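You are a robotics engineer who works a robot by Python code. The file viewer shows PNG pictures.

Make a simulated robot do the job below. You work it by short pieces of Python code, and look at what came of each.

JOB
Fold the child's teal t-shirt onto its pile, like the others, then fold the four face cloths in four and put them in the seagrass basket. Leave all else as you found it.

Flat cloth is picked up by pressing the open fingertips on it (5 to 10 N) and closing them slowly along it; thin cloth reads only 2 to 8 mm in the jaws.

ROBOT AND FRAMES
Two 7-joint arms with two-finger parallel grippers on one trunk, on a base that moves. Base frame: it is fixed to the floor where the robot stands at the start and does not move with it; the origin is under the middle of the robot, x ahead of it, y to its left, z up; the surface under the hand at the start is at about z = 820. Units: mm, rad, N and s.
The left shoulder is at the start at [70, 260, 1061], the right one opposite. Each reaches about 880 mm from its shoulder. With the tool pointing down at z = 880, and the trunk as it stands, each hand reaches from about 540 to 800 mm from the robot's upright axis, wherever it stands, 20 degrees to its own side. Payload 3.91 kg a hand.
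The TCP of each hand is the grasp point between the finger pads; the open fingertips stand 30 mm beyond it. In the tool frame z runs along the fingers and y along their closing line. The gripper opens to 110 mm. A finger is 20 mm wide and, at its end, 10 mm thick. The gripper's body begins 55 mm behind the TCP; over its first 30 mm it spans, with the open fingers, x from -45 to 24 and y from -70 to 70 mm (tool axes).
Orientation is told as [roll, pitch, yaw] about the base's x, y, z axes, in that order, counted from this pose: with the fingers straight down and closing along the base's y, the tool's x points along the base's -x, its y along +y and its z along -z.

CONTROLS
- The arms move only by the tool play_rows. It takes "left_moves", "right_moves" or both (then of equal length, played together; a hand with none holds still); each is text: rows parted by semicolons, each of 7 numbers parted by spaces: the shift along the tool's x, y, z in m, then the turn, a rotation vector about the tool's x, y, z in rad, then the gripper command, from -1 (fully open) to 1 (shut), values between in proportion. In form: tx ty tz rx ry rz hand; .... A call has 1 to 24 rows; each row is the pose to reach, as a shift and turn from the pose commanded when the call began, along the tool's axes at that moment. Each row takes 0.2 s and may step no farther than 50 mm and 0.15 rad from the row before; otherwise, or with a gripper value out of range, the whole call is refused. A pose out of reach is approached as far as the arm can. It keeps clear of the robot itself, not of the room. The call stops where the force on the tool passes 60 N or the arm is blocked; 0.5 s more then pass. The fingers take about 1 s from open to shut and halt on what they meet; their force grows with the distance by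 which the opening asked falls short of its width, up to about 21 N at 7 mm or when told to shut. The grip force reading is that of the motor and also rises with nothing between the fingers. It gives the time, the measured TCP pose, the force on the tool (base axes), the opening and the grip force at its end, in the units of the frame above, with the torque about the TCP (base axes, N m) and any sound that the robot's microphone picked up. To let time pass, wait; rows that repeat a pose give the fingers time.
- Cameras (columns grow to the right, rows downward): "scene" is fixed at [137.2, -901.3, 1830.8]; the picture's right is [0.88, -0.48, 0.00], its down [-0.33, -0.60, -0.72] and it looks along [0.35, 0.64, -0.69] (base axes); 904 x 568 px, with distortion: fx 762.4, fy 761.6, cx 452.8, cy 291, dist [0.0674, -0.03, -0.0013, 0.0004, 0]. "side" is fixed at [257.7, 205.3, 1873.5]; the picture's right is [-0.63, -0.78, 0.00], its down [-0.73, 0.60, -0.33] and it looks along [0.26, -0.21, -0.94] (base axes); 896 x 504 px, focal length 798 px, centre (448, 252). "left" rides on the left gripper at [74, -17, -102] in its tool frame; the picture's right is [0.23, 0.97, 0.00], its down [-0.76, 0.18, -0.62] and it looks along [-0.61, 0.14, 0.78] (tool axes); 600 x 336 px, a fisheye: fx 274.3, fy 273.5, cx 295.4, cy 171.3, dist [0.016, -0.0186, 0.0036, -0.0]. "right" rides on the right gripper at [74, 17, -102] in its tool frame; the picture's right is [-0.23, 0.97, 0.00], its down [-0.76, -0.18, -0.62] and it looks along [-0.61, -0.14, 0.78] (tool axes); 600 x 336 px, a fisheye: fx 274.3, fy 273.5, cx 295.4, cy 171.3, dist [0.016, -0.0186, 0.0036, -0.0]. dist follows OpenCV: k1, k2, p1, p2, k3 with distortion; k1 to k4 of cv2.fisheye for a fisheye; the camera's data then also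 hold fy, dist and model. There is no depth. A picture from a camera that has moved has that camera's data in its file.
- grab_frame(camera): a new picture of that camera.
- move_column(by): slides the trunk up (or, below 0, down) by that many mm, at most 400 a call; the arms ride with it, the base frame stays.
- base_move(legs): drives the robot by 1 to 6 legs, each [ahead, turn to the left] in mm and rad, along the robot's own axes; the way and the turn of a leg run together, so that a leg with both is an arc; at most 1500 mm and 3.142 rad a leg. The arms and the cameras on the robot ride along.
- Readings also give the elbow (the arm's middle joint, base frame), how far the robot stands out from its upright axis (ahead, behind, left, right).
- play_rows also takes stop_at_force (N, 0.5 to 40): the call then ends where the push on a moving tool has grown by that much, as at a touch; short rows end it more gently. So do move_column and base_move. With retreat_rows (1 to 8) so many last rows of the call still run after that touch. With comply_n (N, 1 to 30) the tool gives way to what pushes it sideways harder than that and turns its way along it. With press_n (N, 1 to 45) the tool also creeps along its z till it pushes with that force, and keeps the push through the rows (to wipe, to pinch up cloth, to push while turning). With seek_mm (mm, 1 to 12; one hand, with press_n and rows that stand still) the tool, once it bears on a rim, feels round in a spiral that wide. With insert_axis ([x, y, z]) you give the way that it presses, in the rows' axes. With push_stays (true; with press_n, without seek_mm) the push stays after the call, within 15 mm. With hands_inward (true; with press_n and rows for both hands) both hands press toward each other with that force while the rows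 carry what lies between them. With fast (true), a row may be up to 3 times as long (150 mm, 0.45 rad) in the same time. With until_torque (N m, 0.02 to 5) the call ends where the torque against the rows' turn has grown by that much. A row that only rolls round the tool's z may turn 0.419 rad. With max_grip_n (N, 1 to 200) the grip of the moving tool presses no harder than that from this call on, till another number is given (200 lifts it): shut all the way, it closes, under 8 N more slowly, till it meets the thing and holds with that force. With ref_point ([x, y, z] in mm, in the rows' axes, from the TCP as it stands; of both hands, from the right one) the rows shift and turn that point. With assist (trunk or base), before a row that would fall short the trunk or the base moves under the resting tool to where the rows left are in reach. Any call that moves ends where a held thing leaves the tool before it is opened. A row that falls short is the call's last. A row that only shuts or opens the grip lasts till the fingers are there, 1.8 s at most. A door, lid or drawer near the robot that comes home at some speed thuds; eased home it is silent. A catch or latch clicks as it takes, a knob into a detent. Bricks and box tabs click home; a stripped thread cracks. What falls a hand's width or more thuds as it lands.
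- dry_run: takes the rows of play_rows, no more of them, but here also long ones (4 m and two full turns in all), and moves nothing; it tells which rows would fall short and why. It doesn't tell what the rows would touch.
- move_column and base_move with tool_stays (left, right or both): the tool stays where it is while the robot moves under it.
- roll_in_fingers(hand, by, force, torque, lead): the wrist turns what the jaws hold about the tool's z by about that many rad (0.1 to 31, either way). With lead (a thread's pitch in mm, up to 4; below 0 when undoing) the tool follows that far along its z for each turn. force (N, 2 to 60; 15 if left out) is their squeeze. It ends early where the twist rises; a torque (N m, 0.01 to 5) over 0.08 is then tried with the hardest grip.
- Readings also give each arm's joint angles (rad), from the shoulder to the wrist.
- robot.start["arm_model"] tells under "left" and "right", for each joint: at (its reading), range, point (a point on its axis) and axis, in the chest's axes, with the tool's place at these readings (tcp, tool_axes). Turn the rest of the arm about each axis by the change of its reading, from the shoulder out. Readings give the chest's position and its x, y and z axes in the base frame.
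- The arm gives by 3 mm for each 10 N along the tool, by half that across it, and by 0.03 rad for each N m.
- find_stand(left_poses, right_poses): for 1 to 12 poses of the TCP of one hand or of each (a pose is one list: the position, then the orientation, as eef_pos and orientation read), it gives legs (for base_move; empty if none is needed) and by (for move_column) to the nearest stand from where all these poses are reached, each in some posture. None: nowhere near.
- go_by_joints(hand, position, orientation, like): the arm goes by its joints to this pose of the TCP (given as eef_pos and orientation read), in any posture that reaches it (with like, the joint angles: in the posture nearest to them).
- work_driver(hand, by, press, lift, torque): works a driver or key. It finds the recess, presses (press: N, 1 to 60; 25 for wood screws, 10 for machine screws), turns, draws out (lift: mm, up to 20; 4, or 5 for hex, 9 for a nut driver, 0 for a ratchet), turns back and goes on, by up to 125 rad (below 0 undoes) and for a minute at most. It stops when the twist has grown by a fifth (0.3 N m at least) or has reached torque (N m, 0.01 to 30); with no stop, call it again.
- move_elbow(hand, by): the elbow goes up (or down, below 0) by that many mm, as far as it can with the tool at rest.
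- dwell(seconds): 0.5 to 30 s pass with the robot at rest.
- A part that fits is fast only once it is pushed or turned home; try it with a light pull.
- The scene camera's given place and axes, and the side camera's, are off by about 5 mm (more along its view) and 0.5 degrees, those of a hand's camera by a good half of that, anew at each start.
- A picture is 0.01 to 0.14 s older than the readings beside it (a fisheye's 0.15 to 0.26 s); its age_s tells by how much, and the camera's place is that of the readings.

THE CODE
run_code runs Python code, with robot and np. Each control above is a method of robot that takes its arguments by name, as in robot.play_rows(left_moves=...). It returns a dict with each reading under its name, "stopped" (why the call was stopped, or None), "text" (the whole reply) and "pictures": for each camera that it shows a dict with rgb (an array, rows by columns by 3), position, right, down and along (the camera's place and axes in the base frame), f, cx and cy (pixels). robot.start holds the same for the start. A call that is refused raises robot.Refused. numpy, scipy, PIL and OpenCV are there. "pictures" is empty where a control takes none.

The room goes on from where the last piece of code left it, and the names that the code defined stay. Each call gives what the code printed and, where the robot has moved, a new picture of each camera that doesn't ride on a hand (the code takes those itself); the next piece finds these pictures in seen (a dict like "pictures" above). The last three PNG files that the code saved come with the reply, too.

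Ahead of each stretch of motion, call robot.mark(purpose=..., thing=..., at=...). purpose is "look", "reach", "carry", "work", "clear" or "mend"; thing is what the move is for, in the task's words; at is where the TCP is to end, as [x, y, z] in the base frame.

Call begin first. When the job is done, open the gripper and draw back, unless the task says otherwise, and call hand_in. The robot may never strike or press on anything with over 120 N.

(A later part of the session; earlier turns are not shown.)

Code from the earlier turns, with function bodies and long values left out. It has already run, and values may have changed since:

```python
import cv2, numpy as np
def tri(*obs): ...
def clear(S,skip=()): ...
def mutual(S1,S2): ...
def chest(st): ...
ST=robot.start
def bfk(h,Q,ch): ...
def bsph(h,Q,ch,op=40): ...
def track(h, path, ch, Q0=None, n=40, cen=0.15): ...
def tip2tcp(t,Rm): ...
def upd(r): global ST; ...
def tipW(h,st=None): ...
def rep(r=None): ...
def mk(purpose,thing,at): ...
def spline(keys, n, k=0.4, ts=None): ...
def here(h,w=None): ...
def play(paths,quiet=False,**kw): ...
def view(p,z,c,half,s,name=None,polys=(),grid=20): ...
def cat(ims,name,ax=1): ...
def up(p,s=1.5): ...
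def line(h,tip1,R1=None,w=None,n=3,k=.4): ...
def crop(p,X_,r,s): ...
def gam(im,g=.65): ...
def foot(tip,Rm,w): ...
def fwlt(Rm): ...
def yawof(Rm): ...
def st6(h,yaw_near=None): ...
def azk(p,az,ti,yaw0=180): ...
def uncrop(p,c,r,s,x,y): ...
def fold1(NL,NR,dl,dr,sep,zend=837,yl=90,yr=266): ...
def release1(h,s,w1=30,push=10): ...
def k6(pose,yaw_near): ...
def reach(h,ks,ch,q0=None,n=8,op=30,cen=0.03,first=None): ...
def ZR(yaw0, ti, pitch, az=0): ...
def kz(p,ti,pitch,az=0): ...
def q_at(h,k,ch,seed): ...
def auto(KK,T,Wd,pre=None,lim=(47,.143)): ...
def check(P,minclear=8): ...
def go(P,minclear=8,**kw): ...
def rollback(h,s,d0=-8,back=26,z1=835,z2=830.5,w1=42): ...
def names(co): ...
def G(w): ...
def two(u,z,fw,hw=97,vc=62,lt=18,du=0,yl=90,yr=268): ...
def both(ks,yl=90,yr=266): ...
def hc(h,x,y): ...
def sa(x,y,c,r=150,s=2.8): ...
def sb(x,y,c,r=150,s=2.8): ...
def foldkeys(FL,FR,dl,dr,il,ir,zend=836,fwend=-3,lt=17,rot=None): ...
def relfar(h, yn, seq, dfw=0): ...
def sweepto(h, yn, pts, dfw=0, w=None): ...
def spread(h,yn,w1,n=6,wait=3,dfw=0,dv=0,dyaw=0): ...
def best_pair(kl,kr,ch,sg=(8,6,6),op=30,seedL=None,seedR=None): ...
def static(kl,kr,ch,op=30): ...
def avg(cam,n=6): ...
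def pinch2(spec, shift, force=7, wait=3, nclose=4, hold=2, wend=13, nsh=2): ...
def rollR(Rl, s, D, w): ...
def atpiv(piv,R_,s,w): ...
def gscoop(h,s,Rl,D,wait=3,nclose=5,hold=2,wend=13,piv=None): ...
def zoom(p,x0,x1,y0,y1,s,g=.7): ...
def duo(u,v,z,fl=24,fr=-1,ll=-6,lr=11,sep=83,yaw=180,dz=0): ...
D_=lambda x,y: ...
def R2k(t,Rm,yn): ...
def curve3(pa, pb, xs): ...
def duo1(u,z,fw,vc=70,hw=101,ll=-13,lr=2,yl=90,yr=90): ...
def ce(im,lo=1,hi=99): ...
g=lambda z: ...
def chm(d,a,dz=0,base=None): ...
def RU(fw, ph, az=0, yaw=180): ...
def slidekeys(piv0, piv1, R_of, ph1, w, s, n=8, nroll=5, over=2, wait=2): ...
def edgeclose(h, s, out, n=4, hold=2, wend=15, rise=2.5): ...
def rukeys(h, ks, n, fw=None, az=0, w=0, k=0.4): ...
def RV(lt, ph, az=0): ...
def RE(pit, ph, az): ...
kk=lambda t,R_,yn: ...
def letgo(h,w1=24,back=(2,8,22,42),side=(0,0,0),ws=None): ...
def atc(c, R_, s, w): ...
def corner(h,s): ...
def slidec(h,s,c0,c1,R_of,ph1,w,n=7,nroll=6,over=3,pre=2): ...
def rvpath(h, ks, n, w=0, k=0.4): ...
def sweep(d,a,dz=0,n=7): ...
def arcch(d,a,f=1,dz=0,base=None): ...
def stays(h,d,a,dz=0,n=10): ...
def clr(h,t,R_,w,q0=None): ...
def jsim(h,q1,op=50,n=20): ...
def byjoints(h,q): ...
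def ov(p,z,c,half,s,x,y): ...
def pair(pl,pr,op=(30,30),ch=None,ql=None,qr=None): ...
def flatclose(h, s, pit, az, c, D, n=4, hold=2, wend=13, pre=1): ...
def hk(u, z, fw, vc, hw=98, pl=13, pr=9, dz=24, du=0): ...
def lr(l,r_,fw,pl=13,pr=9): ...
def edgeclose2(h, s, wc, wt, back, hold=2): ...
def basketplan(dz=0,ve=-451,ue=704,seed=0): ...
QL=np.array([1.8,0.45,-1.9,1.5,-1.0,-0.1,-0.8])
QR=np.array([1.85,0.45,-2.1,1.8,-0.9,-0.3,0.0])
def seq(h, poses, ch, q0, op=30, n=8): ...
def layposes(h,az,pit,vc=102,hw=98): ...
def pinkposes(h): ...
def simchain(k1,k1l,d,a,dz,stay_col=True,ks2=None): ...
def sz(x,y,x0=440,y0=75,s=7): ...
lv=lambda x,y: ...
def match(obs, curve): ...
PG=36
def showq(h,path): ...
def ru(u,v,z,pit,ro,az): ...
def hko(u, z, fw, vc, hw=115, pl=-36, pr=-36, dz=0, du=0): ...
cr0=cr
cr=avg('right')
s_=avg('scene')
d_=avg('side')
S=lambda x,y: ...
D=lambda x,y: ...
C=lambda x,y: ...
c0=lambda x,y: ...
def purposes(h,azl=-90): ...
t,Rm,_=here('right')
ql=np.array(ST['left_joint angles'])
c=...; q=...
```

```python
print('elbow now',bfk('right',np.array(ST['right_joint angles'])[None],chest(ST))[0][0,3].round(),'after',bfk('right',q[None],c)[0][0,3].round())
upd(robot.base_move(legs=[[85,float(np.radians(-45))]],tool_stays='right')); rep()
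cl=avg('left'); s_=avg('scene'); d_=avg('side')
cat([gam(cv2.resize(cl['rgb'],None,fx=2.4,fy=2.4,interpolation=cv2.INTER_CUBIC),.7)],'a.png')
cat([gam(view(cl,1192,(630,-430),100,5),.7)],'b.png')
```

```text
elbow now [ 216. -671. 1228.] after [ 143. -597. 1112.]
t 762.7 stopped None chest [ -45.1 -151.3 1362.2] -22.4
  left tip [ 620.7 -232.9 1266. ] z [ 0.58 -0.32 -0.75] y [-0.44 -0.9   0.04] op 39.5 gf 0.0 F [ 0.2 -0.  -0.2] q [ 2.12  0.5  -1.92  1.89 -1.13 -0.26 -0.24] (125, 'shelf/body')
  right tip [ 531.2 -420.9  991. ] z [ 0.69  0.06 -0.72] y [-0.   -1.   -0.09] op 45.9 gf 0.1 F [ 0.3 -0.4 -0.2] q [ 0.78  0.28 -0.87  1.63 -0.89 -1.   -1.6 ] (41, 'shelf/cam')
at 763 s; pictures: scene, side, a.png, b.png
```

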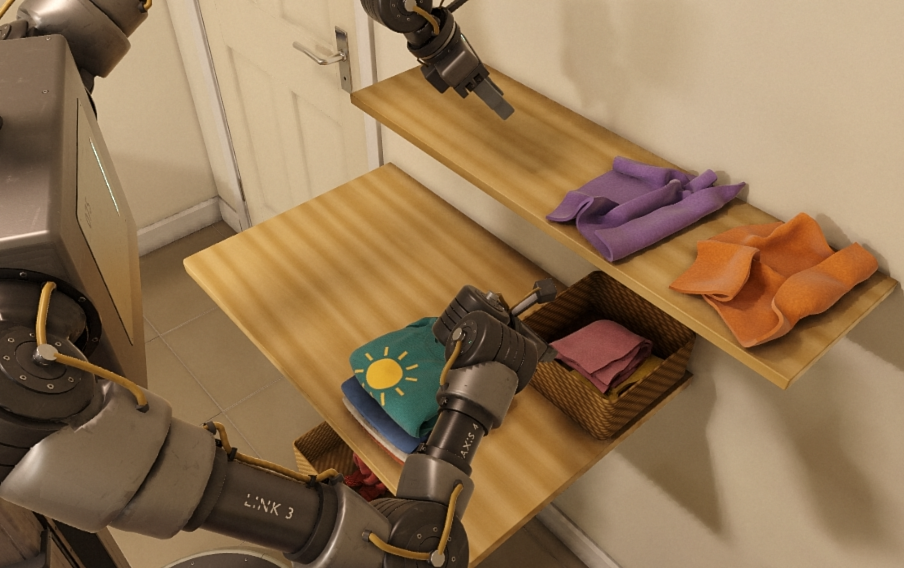

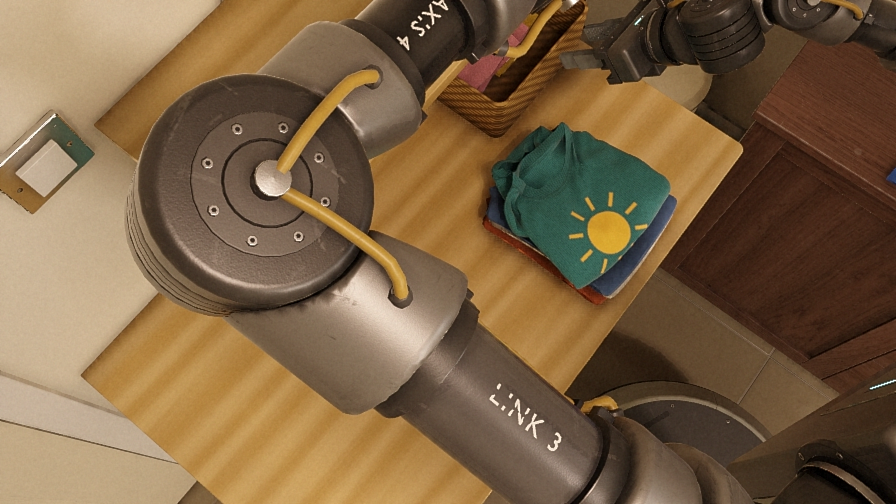

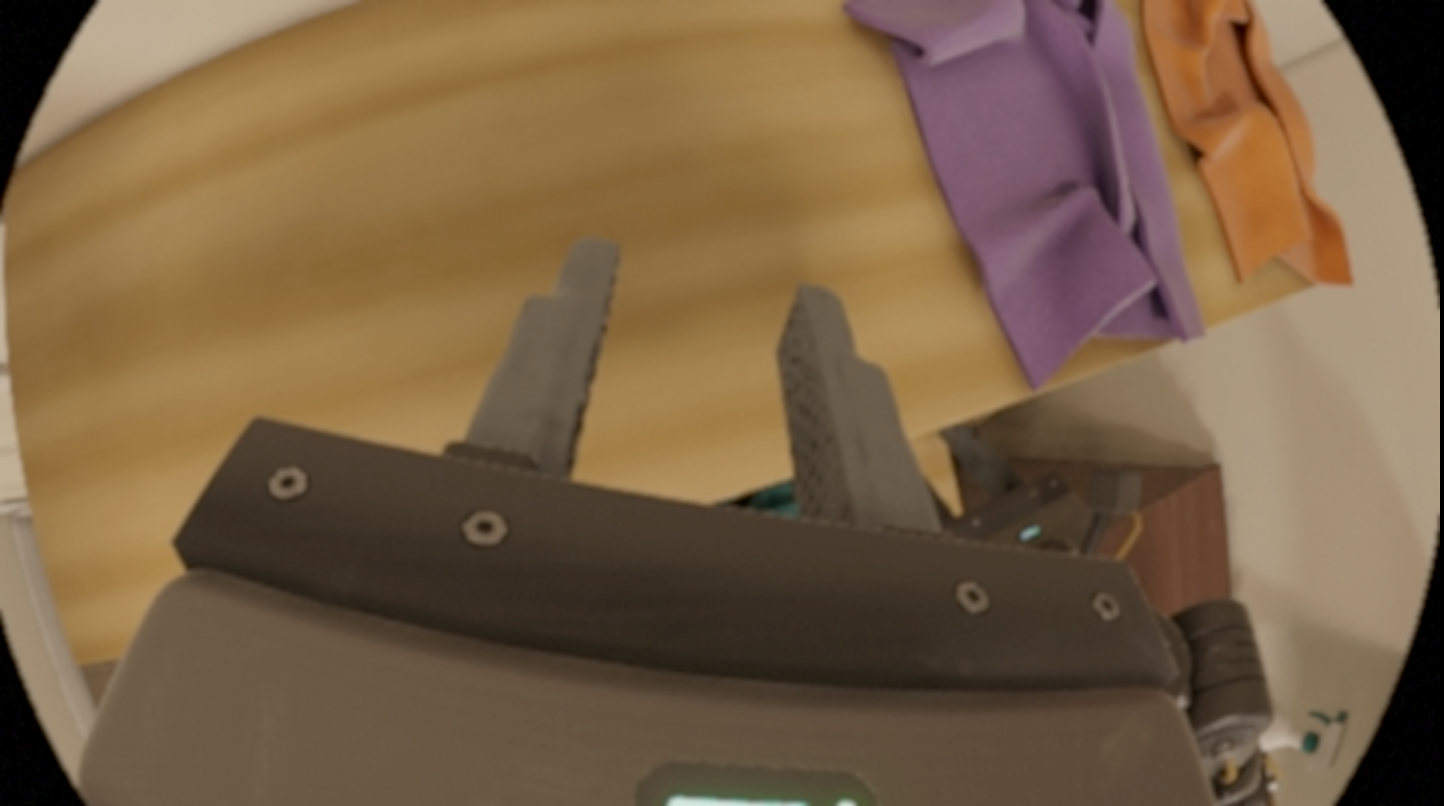

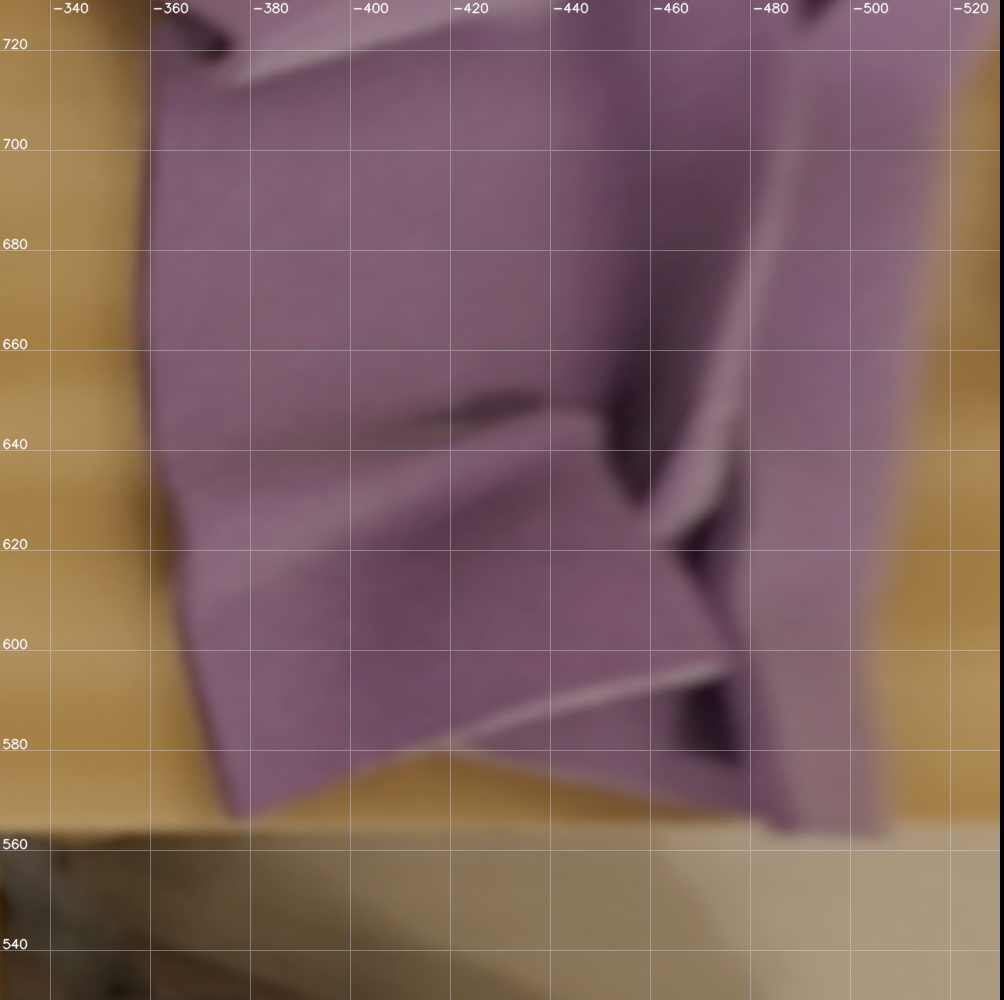

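```python
sz=lambda x,y:(s_,540+(x+.5)/10-.5,165+(y+.5)/10-.5)
lv=lambda x,y:ov(cl,1192,(630,-430),100,5,x,y)
print('FL',tri(sz(58,522),lv(235,822)))
print('pleat top',tri(sz(535,330),lv(730,668)))
print('FR',tri(sz(548,662),lv(800,835)))
print('foldR',tri(sz(715,965),lv(880,838)))
cvF=[lv(*p) for p in [(235,822),(300,795),(380,762),(440,742),(520,712),(620,685),(730,668)]]
for p in [(130,545),(220,555),(300,530),(360,450),(430,370)]: print('front',p,match(sz(*p),cvF))
cvS=[lv(*p) for p in [(235,822),(215,770),(195,700),(178,620),(185,550),(165,470),(148,350)]]
for p in [(110,495),(170,435),(230,355),(290,268),(370,245)]: print('side',p,match(sz(*p),cvS))
cvR=[lv(*p) for p in [(800,835),(775,750),(750,670),(740,600),(745,500),(770,350)]]
for p in [(650,640),(750,620),(850,582),(950,535)]: print('FR edge',p,match(sz(*p),cvR))
```

```text
FL (array([ 563.5, -381.2, 1185.4]), [1.5, 1.5])
pleat top (array([ 596.1, -429.2, 1228.6]), [1.3, 1.3])
FR (array([ 564.9, -462.7, 1211.3]), [2.0, 2.0])
foldR (array([ 559.1, -501.7, 1191.4]), [4.7, 4.7])
front (130, 545) (array([ 566.9, -389.4, 1184. ]), [0.0, 0.0])
front (220, 555) (array([ 572.3, -400.3, 1185.9]), [0.2, 0.2])
front (300, 530) (array([ 578.4, -408.5, 1191.9]), [0.0, 0.0])
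front (360, 450) (array([ 584.6, -411.6, 1203.9]), [0.0, 0.0])
front (430, 370) (array([ 591.1, -416.1, 1216.4]), [0.1, 0.1])
side (110, 495) (array([ 572.5, -380.3, 1184.1]), [0.1, 0.1])
side (170, 435) (array([ 589. , -375.9, 1183.3]), [0.1, 0.1])
side (230, 355) (array([ 606.3, -370.7, 1185.3]), [0.1, 0.1])
side (290, 268) (array([ 620.9, -367.5, 1191.1]), [0.0, 0.0])
side (370, 245) (array([ 638.3, -367.2, 1186.2]), [0.1, 0.1])
FR edge (650, 640) (array([ 579.1, -465.4, 1207.7]), [0.0, 0.0])
FR edge (750, 620) (array([ 597.6, -467.2, 1202. ]), [0.0, 0.0])
FR edge (850, 582) (array([ 615.6, -468.9, 1199.6]), [0.2, 0.2])
FR edge (950, 535) (array([ 633.5, -470.9, 1199.1]), [0.2, 0.2])
at 763 s; pictures: none, as the robot has not moved
```

```python
PL=18; WL=46
RLof=lambda ph:RU(PL,ph,-90)
RL_=RLof(22); print(RL_[:,1].round(2),RL_[:,2].round(2))
sfar=1 if RL_[0,1]>0 else -1; print('far finger',sfar)
cFL=np.array([589,-382,1186.]); tL=atc(cFL,RL_,sfar,WL); print(tL)
kpre=R2k(tL+[-4,4,32],RL_,90)
KK={'left':[st6('left',155),[598,-285,1262,132,32,-21],[575,-350,1240,104,25,-19],list(kpre)],
    'right':[st6('right',180),[505,-455,1070,178,42,0],[497,-530,1170,178,38,0],[525,-580,1250,180,37,3]]}
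P=auto(KK,[4,5,4],{'left':[39.5,42,46,46],'right':[46,44,40,38]}); check(P); showq('right',P['right'])
```

```text
[-0.93 -0.   -0.37] [ 0.36 -0.31 -0.88]
far finger -1
[ 566.52 -391.51 1180.25]
  left 13 rows (np.float64(14.9), np.float64(0.102)) margin 0.34 clear 12 (84, 'shelf/finger') err 0.0 jump 0.1 endq [ 2.08  0.07 -2.05  1.5  -0.95  0.09 -1.32]
  right 13 rows (np.float64(26.1), np.float64(0.025)) margin 0.02 clear 0 (47, 'shelf/cam') err 0.0 jump 0.21 endq [ 1.68  0.56 -1.28  1.54 -1.36 -0.23 -1.03]
  mutual (84, 'cam/body')
0 [ 523. -427. 1011.] [ 0.8   0.27 -0.82  1.68 -1.06 -1.05 -1.48] 0.4 47.0 0.0
1 [ 515. -435. 1030.] [ 0.83  0.26 -0.76  1.71 -1.26 -1.08 -1.33] 0.2 55.0 0.0
2 [ 509. -445. 1050.] [ 0.88  0.26 -0.75  1.74 -1.44 -1.06 -1.16] 0.02 64.0 0.0
3 [ 505. -455. 1070.] [ 1.05  0.34 -0.96  1.78 -1.43 -0.93 -0.96] 0.04 75.0 0.0
4 [ 502. -468. 1090.] [ 1.16  0.39 -1.05  1.81 -1.44 -0.84 -0.87] 0.03 87.0 0.0
5 [ 500. -483. 1110.] [ 1.25  0.43 -1.11  1.82 -1.43 -0.74 -0.82] 0.03 98.0 0.0
6 [ 499. -499. 1130.] [ 1.33  0.47 -1.14  1.82 -1.43 -0.65 -0.8 ] 0.03 102.0 0.0
7 [ 497. -515. 1150.] [ 1.4   0.5  -1.17  1.81 -1.43 -0.57 -0.8 ] 0.04 109.0 0.0
8 [ 497. -530. 1170.] [ 1.46  0.53 -1.2   1.79 -1.42 -0.5  -0.81] 0.04 118.0 0.0
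9 [ 499. -543. 1190.] [ 1.53  0.55 -1.22  1.76 -1.41 -0.43 -0.83] 0.06 124.0 0.0
10 [ 506. -556. 1210.] [ 1.58  0.57 -1.24  1.71 -1.39 -0.37 -0.89] 0.07 130.0 0.0
11 [ 515. -568. 1230.] [ 1.63  0.57 -1.26  1.63 -1.37 -0.3  -0.95] 0.09 137.0 0.0
12 [ 525. -580. 1250.] [ 1.68  0.56 -1.28  1.54 -1.36 -0.23 -1.03] 0.11 148.0 0.0
at 763 s; pictures: none, as the robot has not moved
```

```python
KK['right']=[st6('right',180),[505,-445,1070,178,42,0],[497,-505,1170,179,38,1],[525,-550,1250,181,37,4]]
P=auto(KK,[4,5,4],{'left':[39.5,42,46,46],'right':[46,44,40,38]})
mk('reach','purple face cloth, front left corner',tip2tcp(tL,RL_))
go(P)
cl=avg('left'); cr=avg('right'); s_=avg('scene')
pol=foot(tL,RL_,WL)
cat([gam(view(cl,1185,(590,-400),70,5,polys=pol),.7),gam(view(cr,1185,(600,-440),80,4.4),.7)],'a.png')
cat([up(cl),up(cr)],'b.png')
```

```text
left 13 rows (np.float64(14.9), np.float64(0.102)) margin 0.34 clear 12 (84, 'shelf/finger') err 0.0 jump 0.1 endq [ 2.08  0.07 -2.05  1.5  -0.95  0.09 -1.32]
  right 13 rows (np.float64(25.3), np.float64(0.026)) margin 0.02 clear 0 (47, 'shelf/cam') err 0.0 jump 0.23 endq [ 1.7   0.53 -1.31  1.59 -1.35 -0.23 -0.95]
  mutual (60, 'cam/body')
t 766.1 stopped None chest [ -45.3 -151.4 1362.3] -22.4
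  left tip [ 562.6 -388.  1212.1] z [ 0.36 -0.31 -0.88] y [-0.93 -0.   -0.38] op 45.5 gf 0.0 F [ 0.5 -0.   0. ] q [ 2.06  0.07 -2.02  1.49 -0.98  0.08 -1.34] (85, 'shelf/finger')
  right tip [ 524.4 -550.  1250. ] z [ 0.6   0.06 -0.8 ] y [ 0.04 -1.   -0.04] op 36.9 gf 0.1 F [ 0.3 -0.4 -0.1] q [ 1.78  0.55 -1.47  1.62 -1.24 -0.17 -0.92] (133, 'shelf/finger')
at 766 s; pictures: scene, side, a.png, b.png
```

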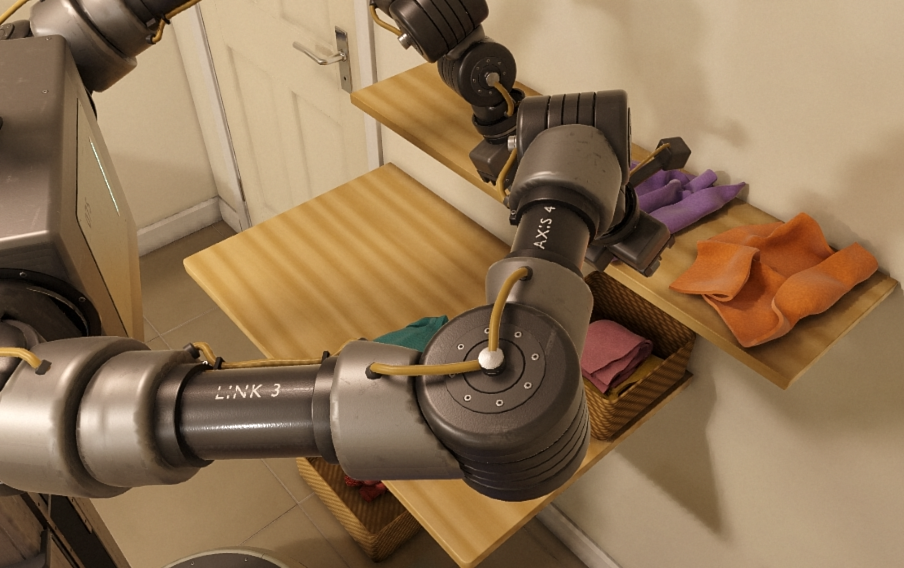

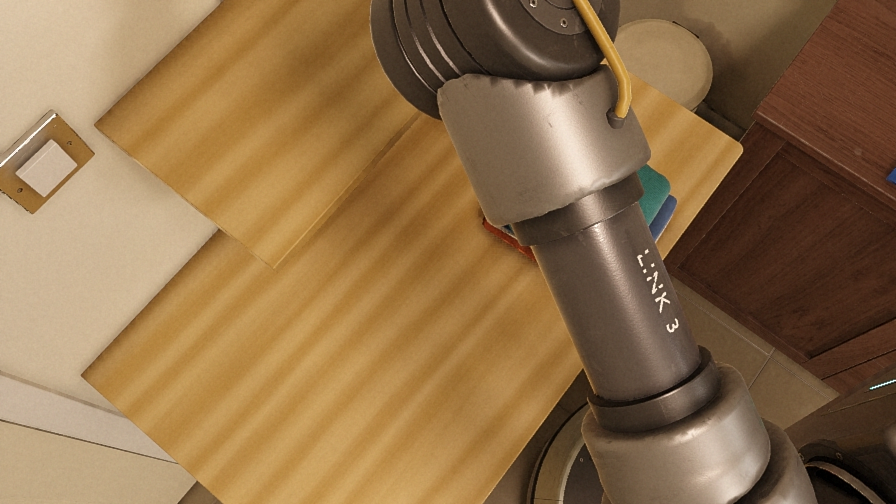

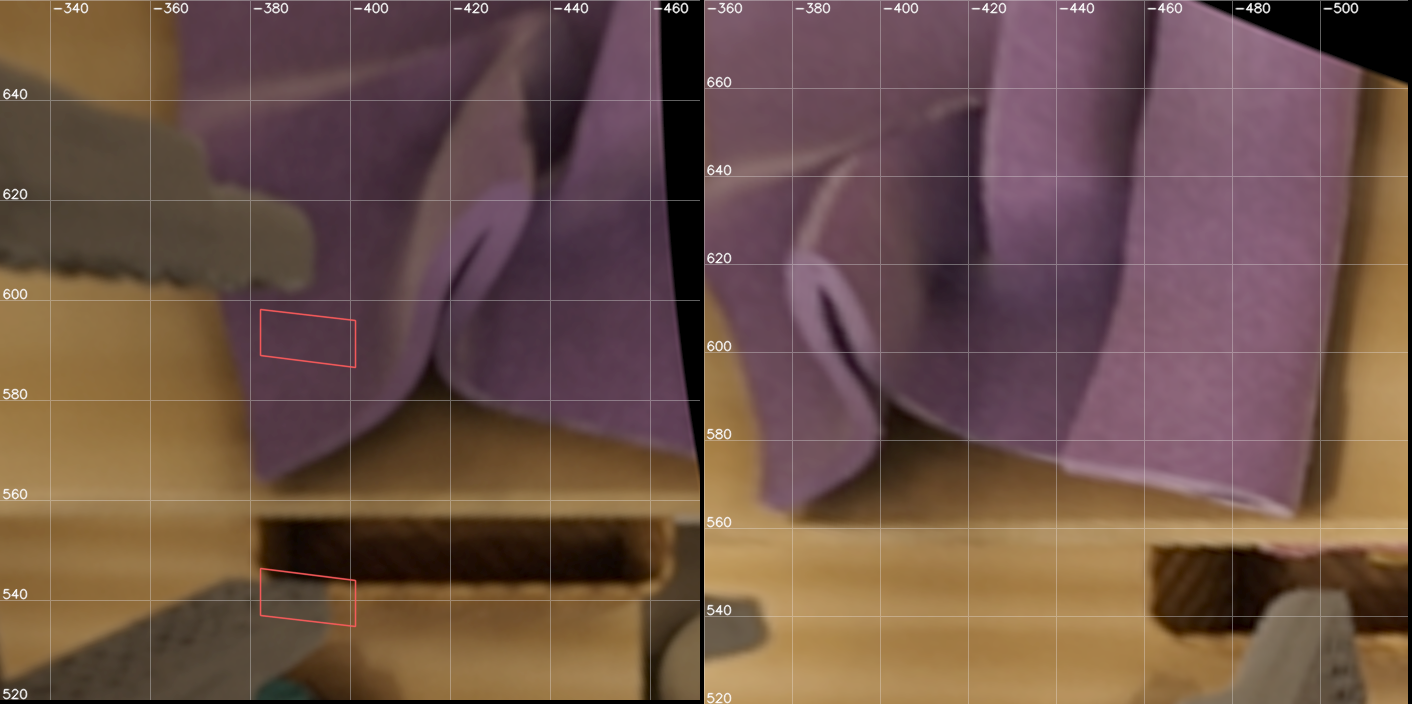

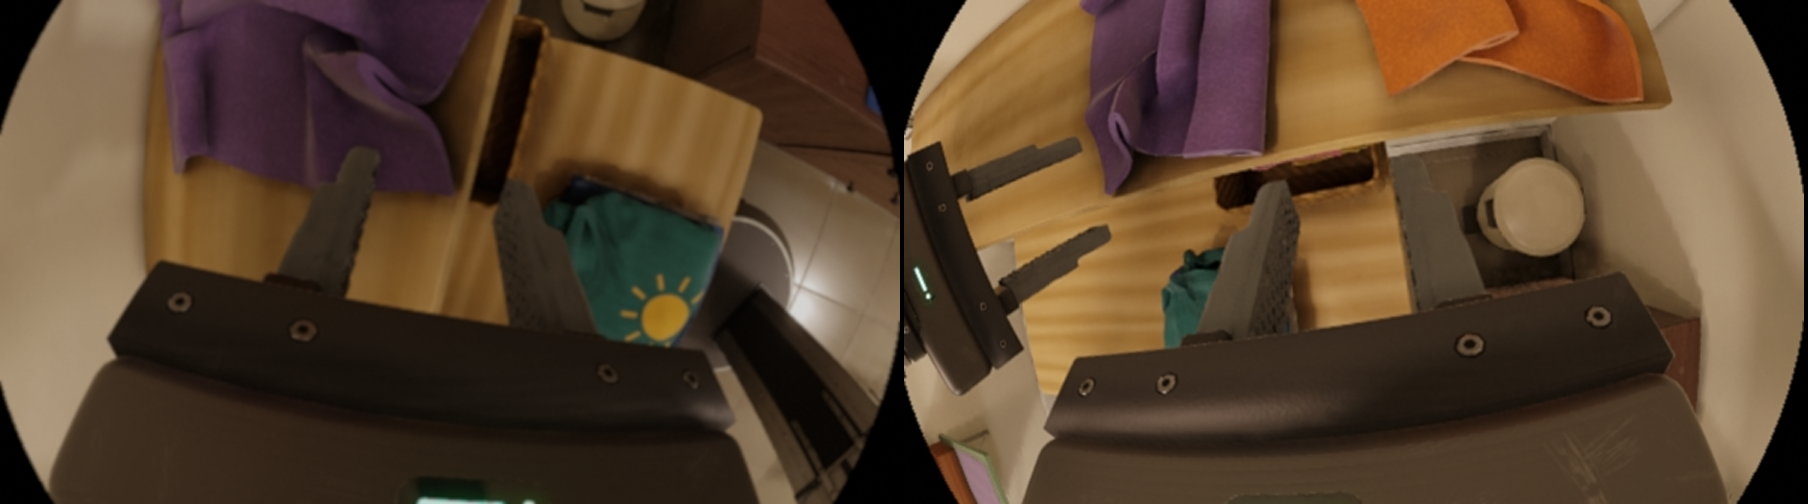

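```python
WL=45.5
go({'left':line('left',atc([591,-384,1188],RL_,-1,WL),RL_,WL,n=3)})
p=slidec('left',-1,[591,-384,1185.5],[563,-384,1184.5],lambda ph:RLof(22+ph),20,WL,n=5,nroll=4,over=3,pre=1)
go({'left':p},press_n=3)
print(corner('left',-1),corner('left',1))
cl=avg('left'); cr=avg('right'); tt=corner('left',-1)
cat([gam(crop(cl,tt,90,4),.6),gam(crop(cr,tt,60,6),.6)],'a.png')
```

```text
left 3 rows (np.float64(12.1), np.float64(0.002)) margin 0.46 clear 2 (57, 'shelf/finger') err 0.0 jump 0.02 endq [ 2.01  0.06 -2.04  1.46 -0.95  0.04 -1.35]
  mutual (56, 'cam/body')
t 767.3 stopped None chest [ -45.1 -151.3 1362.3] -22.4
  left tip [ 568.4 -393.5 1182. ] z [ 0.36 -0.31 -0.88] y [-0.93 -0.   -0.38] op 45.5 gf 0.0 F [ 0.1 -0.  -0.1] q [ 2.    0.05 -2.04  1.46 -0.95  0.04 -1.35] (58, 'shelf/finger')
  right tip [ 524.6 -549.9 1249.9] z [ 0.6   0.06 -0.8 ] y [ 0.03 -1.   -0.04] op 36.9 gf 0.1 F [ 0.2 -0.3  0. ] q [ 1.78  0.55 -1.47  1.62 -1.24 -0.17 -0.92] (133, 'shelf/finger')
  left 8 rows (np.float64(9.2), np.float64(0.087)) margin 0.33 clear 1 (55, 'shelf/finger') err 0.0 jump 0.12 endq [ 2.03 -0.07 -2.11  1.72 -1.06 -0.41 -1.09]
  mutual (37, 'cam/body')
t 769.3 stopped None chest [ -46.  -151.4 1362.4] -22.4
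  left tip [ 547.2 -395.5 1169.4] z [ 0.64 -0.32 -0.7 ] y [-0.74  0.   -0.67] op 46.4 gf 2.0 F [1.1 0.6 4.5] q [ 2.02 -0.06 -2.11  1.7  -1.04 -0.42 -1.11] (58, 'shelf/finger')
  right tip [ 523.7 -550.  1250.2] z [ 0.6   0.06 -0.8 ] y [ 0.03 -1.   -0.04] op 36.9 gf 0.0 F [ 0.2 -0.3  0. ] q [ 1.78  0.55 -1.47  1.62 -1.24 -0.17 -0.92] (133, 'shelf/finger')
[ 566.48 -386.07 1182.67] [ 532.12 -386.02 1151.49]
at 769 s; pictures: scene, side, a.png
```

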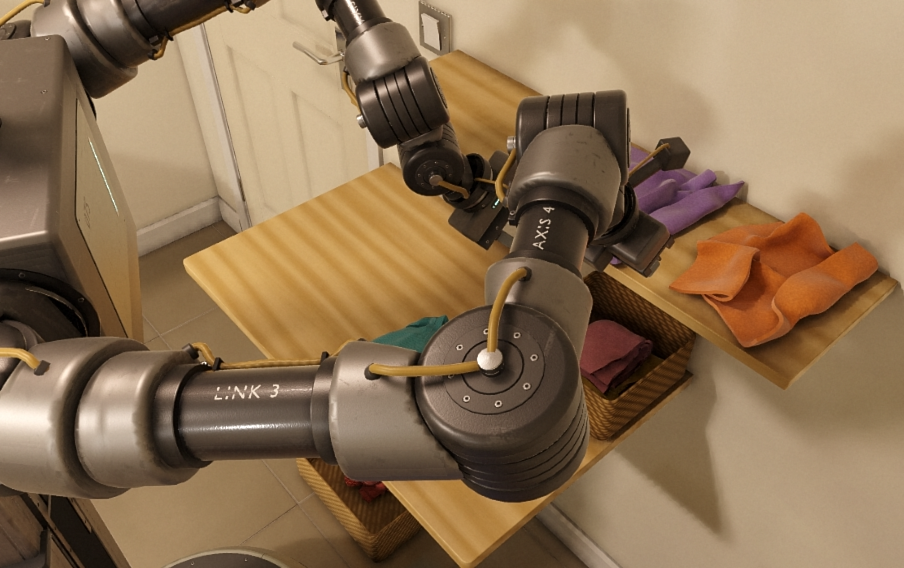

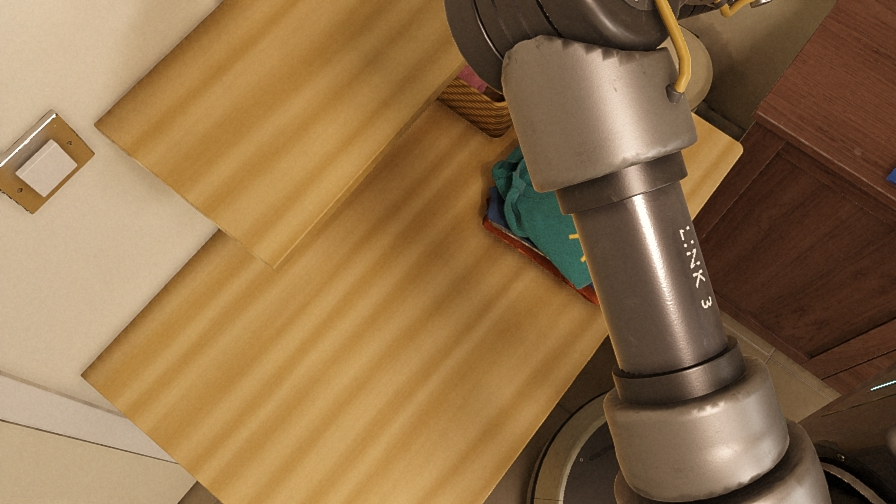

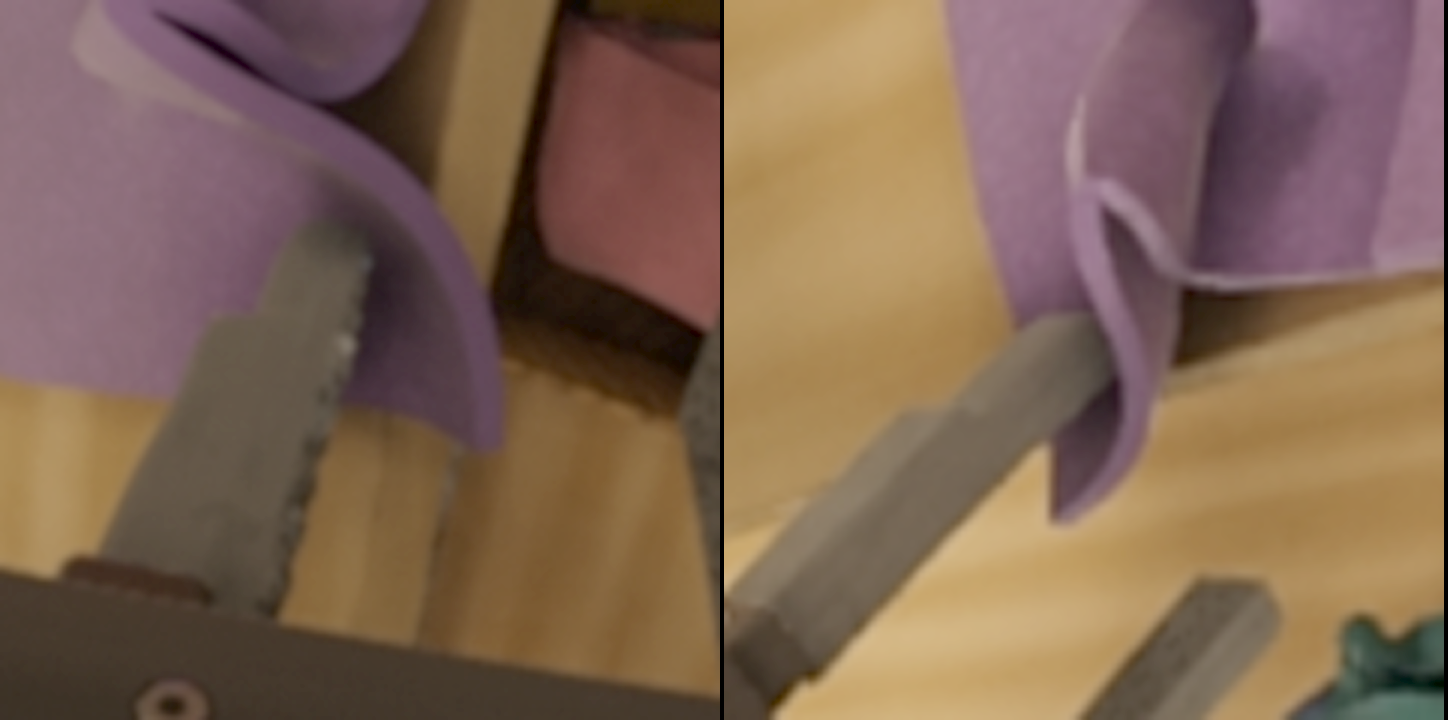

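```python
t,Rm,w0=here('left'); pv=t+Rm[:,1]*(-1)*w0/2
p=[]
for w,du,b in [(38,-2,0),(30,-4,0),(21,-4,4),(13,-4,8)]: p.append((atpiv(pv+[du,0,.6]-Rm[:,2]*b,Rm,-1,w),Rm,w))
p+=[(atpiv(pv+[-4,0,.6]-Rm[:,2]*8,Rm,-1,4),Rm,0)]*3
play({'left':p})
cl=avg('left'); cr=avg('right'); tt=tipW('left')
cat([gam(crop(cl,tt,90,4),.6),gam(crop(cr,tt,60,6),.6)],'a.png')
```

```text
t 770.8 stopped None chest [ -44.9 -151.4 1362.4] -22.4
  left tip [ 553.9 -393.  1186.2] z [ 0.63 -0.32 -0.71] y [-0.74  0.   -0.67] op 2.7 gf 20.7 F [-0.4 -0.2 -0.6] q [ 2.04 -0.04 -2.09  1.7  -1.04 -0.38 -1.14] (63, 'shelf/finger')
  right tip [ 524.8 -550.  1249.9] z [ 0.6   0.06 -0.8 ] y [ 0.03 -1.   -0.04] op 36.9 gf 0.1 F [ 0.2 -0.4  0. ] q [ 1.78  0.55 -1.47  1.62 -1.24 -0.17 -0.92] (133, 'shelf/finger')
at 771 s; pictures: scene, side, a.png
```

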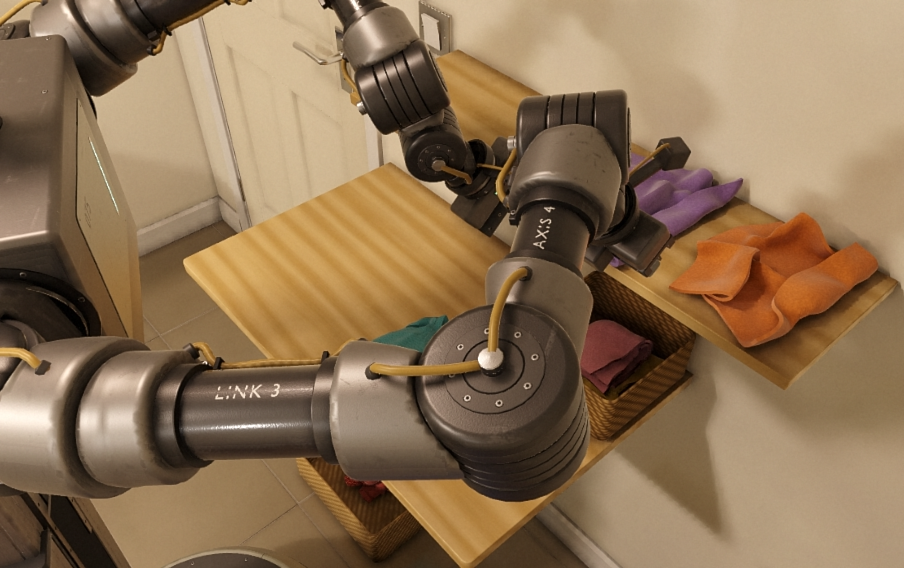

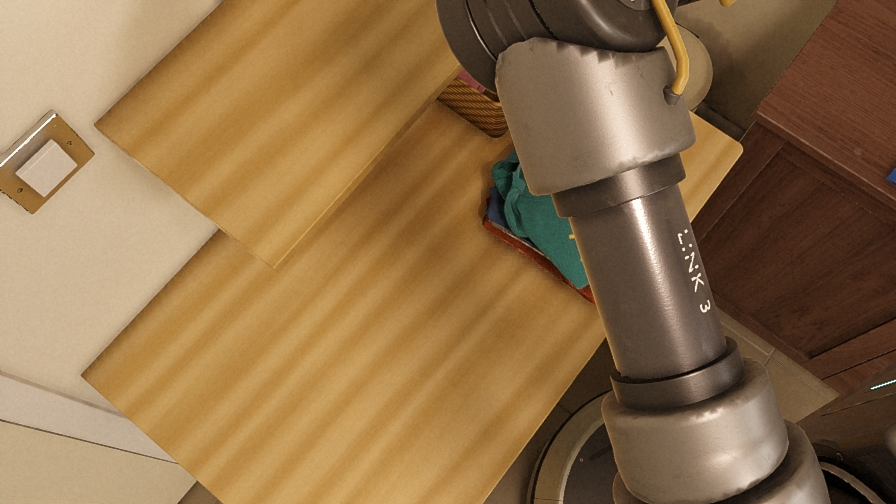

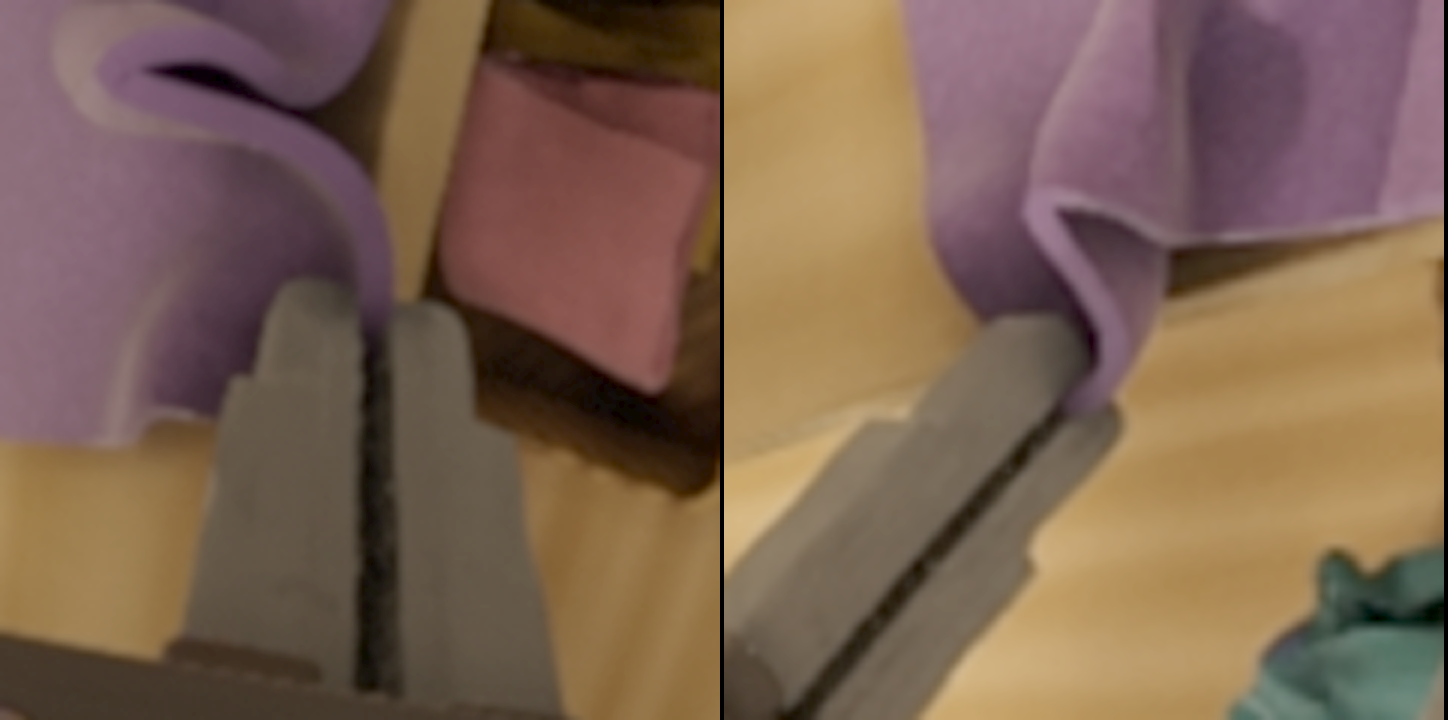

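```python
WG=37
cFR=np.array([581,-490,1188.]); RR_=RU(PG,np.degrees(np.arcsin(-1.5/WG)),0); tR=atc(cFR,RR_,1,WG)
pl=rvpath('left',[(549,-372,1210,22,39,-90),(546,-326,1236,30,34,-90)],9)
pr=spline([here('right'),(np.array([550,-520,1255.]),RU(36,2,0),WG),(tR+[-5,0,42],RR_,WG)],9,k=.7)
P={'left':pl,'right':pr}
mk('reach','purple face cloth, front right corner',tip2tcp(tR,RR_))
go(P)
cl=avg('left'); cr=avg('right')
pol=foot(tR,RR_,WG)
cat([gam(view(cl,1204,(600,-440),80,4.4),.7),gam(view(cr,1204,(600,-470),70,5,polys=pol),.7)],'a.png')
cat([gam(up(cl),.8),gam(up(cr),.8)],'b.png')
```

```text
left 9 rows (np.float64(11.7), np.float64(0.035)) margin 0.39 clear 0 (68, 'shelf/finger') err 0.0 jump 0.05 endq [ 2.12  0.34 -2.01  1.98 -0.87 -0.35 -1.3 ]
  right 9 rows (np.float64(15.2), np.float64(0.018)) margin 0.23 clear 8 (103, 'shelf/finger') err 0.0 jump 0.04 endq [ 1.84  0.24 -1.63  1.4  -1.19 -0.21 -0.82]
  mutual (36, 'cam/body')
t 773.2 stopped None chest [ -45.2 -151.7 1362.1] -22.4
  left tip [ 545.6 -326.  1236.6] z [ 0.48 -0.5  -0.72] y [-0.83  0.   -0.56] op 2.7 gf 21.1 F [ 0.7 -0.1 -0.1] q [ 2.12  0.35 -2.01  1.98 -0.87 -0.35 -1.31] (106, 'shelf/finger')
  right tip [ 584.1 -471.6 1235. ] z [ 0.59 -0.03 -0.81] y [-0.   -1.    0.04] op 36.9 gf 0.0 F [ 0.3 -0.6  0. ] q [ 1.83  0.24 -1.61  1.4  -1.21 -0.22 -0.83] (104, 'shelf/finger')
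at 773 s; pictures: scene, side, a.png, b.png
```

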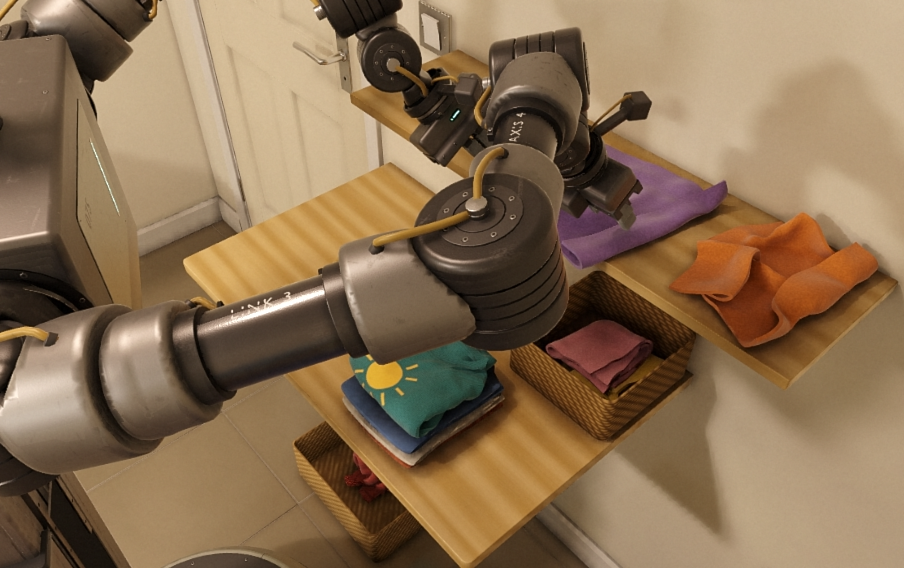

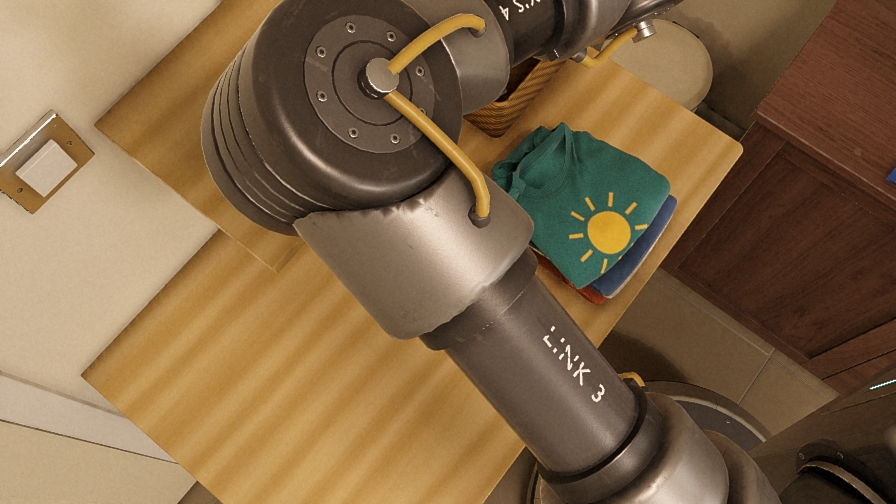

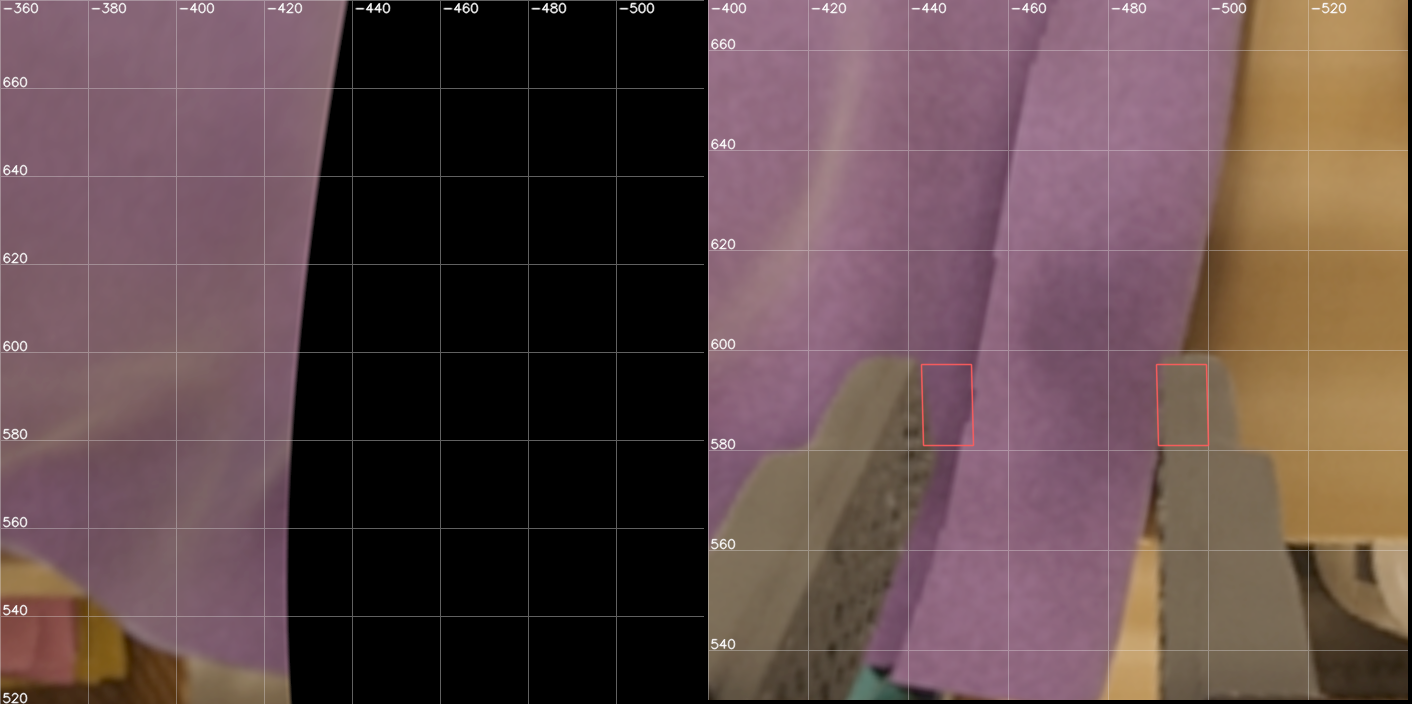

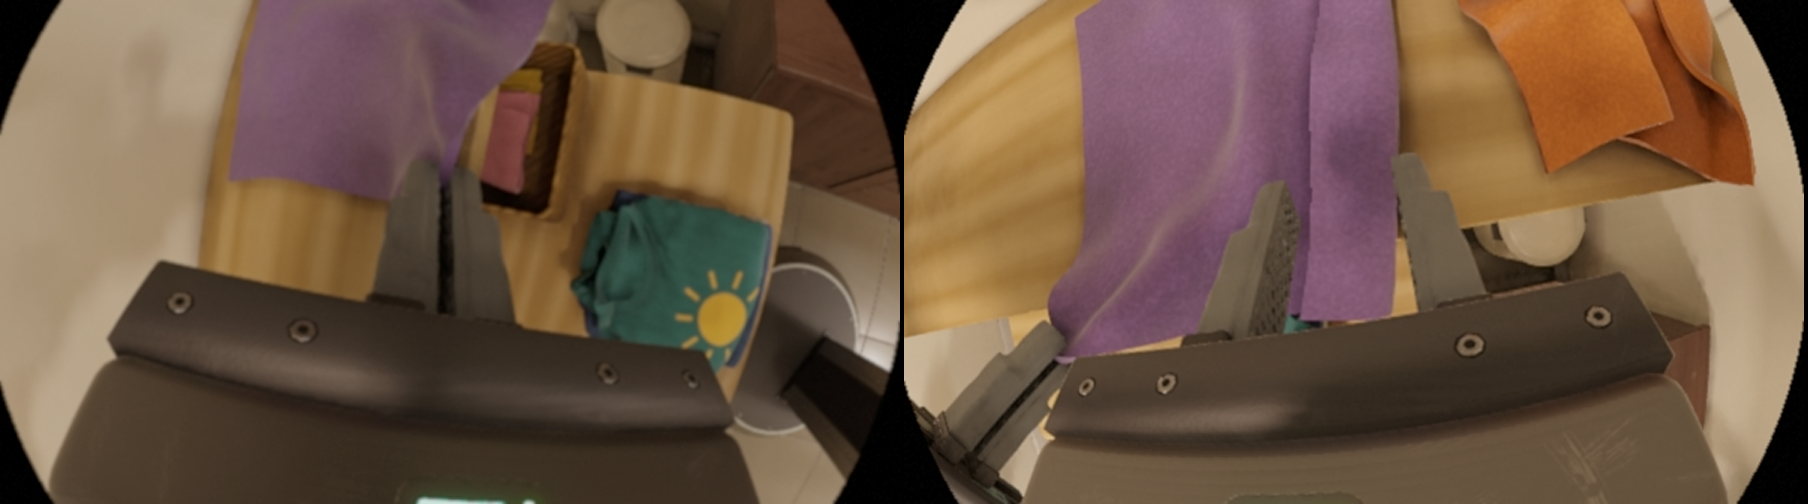

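```python
s_=avg('scene')
cat([zoom(s_,545,665,195,285,9)],'a.png')
AZ=-12
cFR=np.array([564,-472,1188.]); RR_=RU(PG,np.degrees(np.arcsin(-1.5/WG)),AZ); tR=atc(cFR,RR_,1,WG); print(tR)
pr=spline([here('right'),(tR+[-1,0,24],RR_,WG),(tR,RR_,WG)],5)
check({'right':pr})
pl=rvpath('left',[(546,-324,1236,36,32,-90)],5); check({'right':pr,'left':pl})
cat([gam(view(cr,1204,(580,-460),60,6,polys=foot(tR,RR_,WG)),.7)],'b.png')
```

```text
[ 575.81 -455.37 1193.12]
  right 5 rows (np.float64(16.3), np.float64(0.069)) margin 0.18 clear 4 (61, 'shelf/finger') err 0.0 jump 0.1 endq [ 1.82  0.15 -1.71  1.43 -1.25 -0.32 -0.5 ]
  mutual (9, 'cam/w6')
  right 5 rows (np.float64(16.3), np.float64(0.069)) margin 0.18 clear 4 (61, 'shelf/finger') err 0.0 jump 0.1 endq [ 1.82  0.15 -1.71  1.43 -1.25 -0.32 -0.5 ]
  left 5 rows (np.float64(1.3), np.float64(0.026)) margin 0.51 clear 4 (102, 'shelf/body') err 0.0 jump 0.03 endq [ 2.07  0.44 -1.99  2.01 -0.76 -0.36 -1.42]
  mutual (25, 'cam/w6')
at 773 s; pictures: a.png, b.png
```

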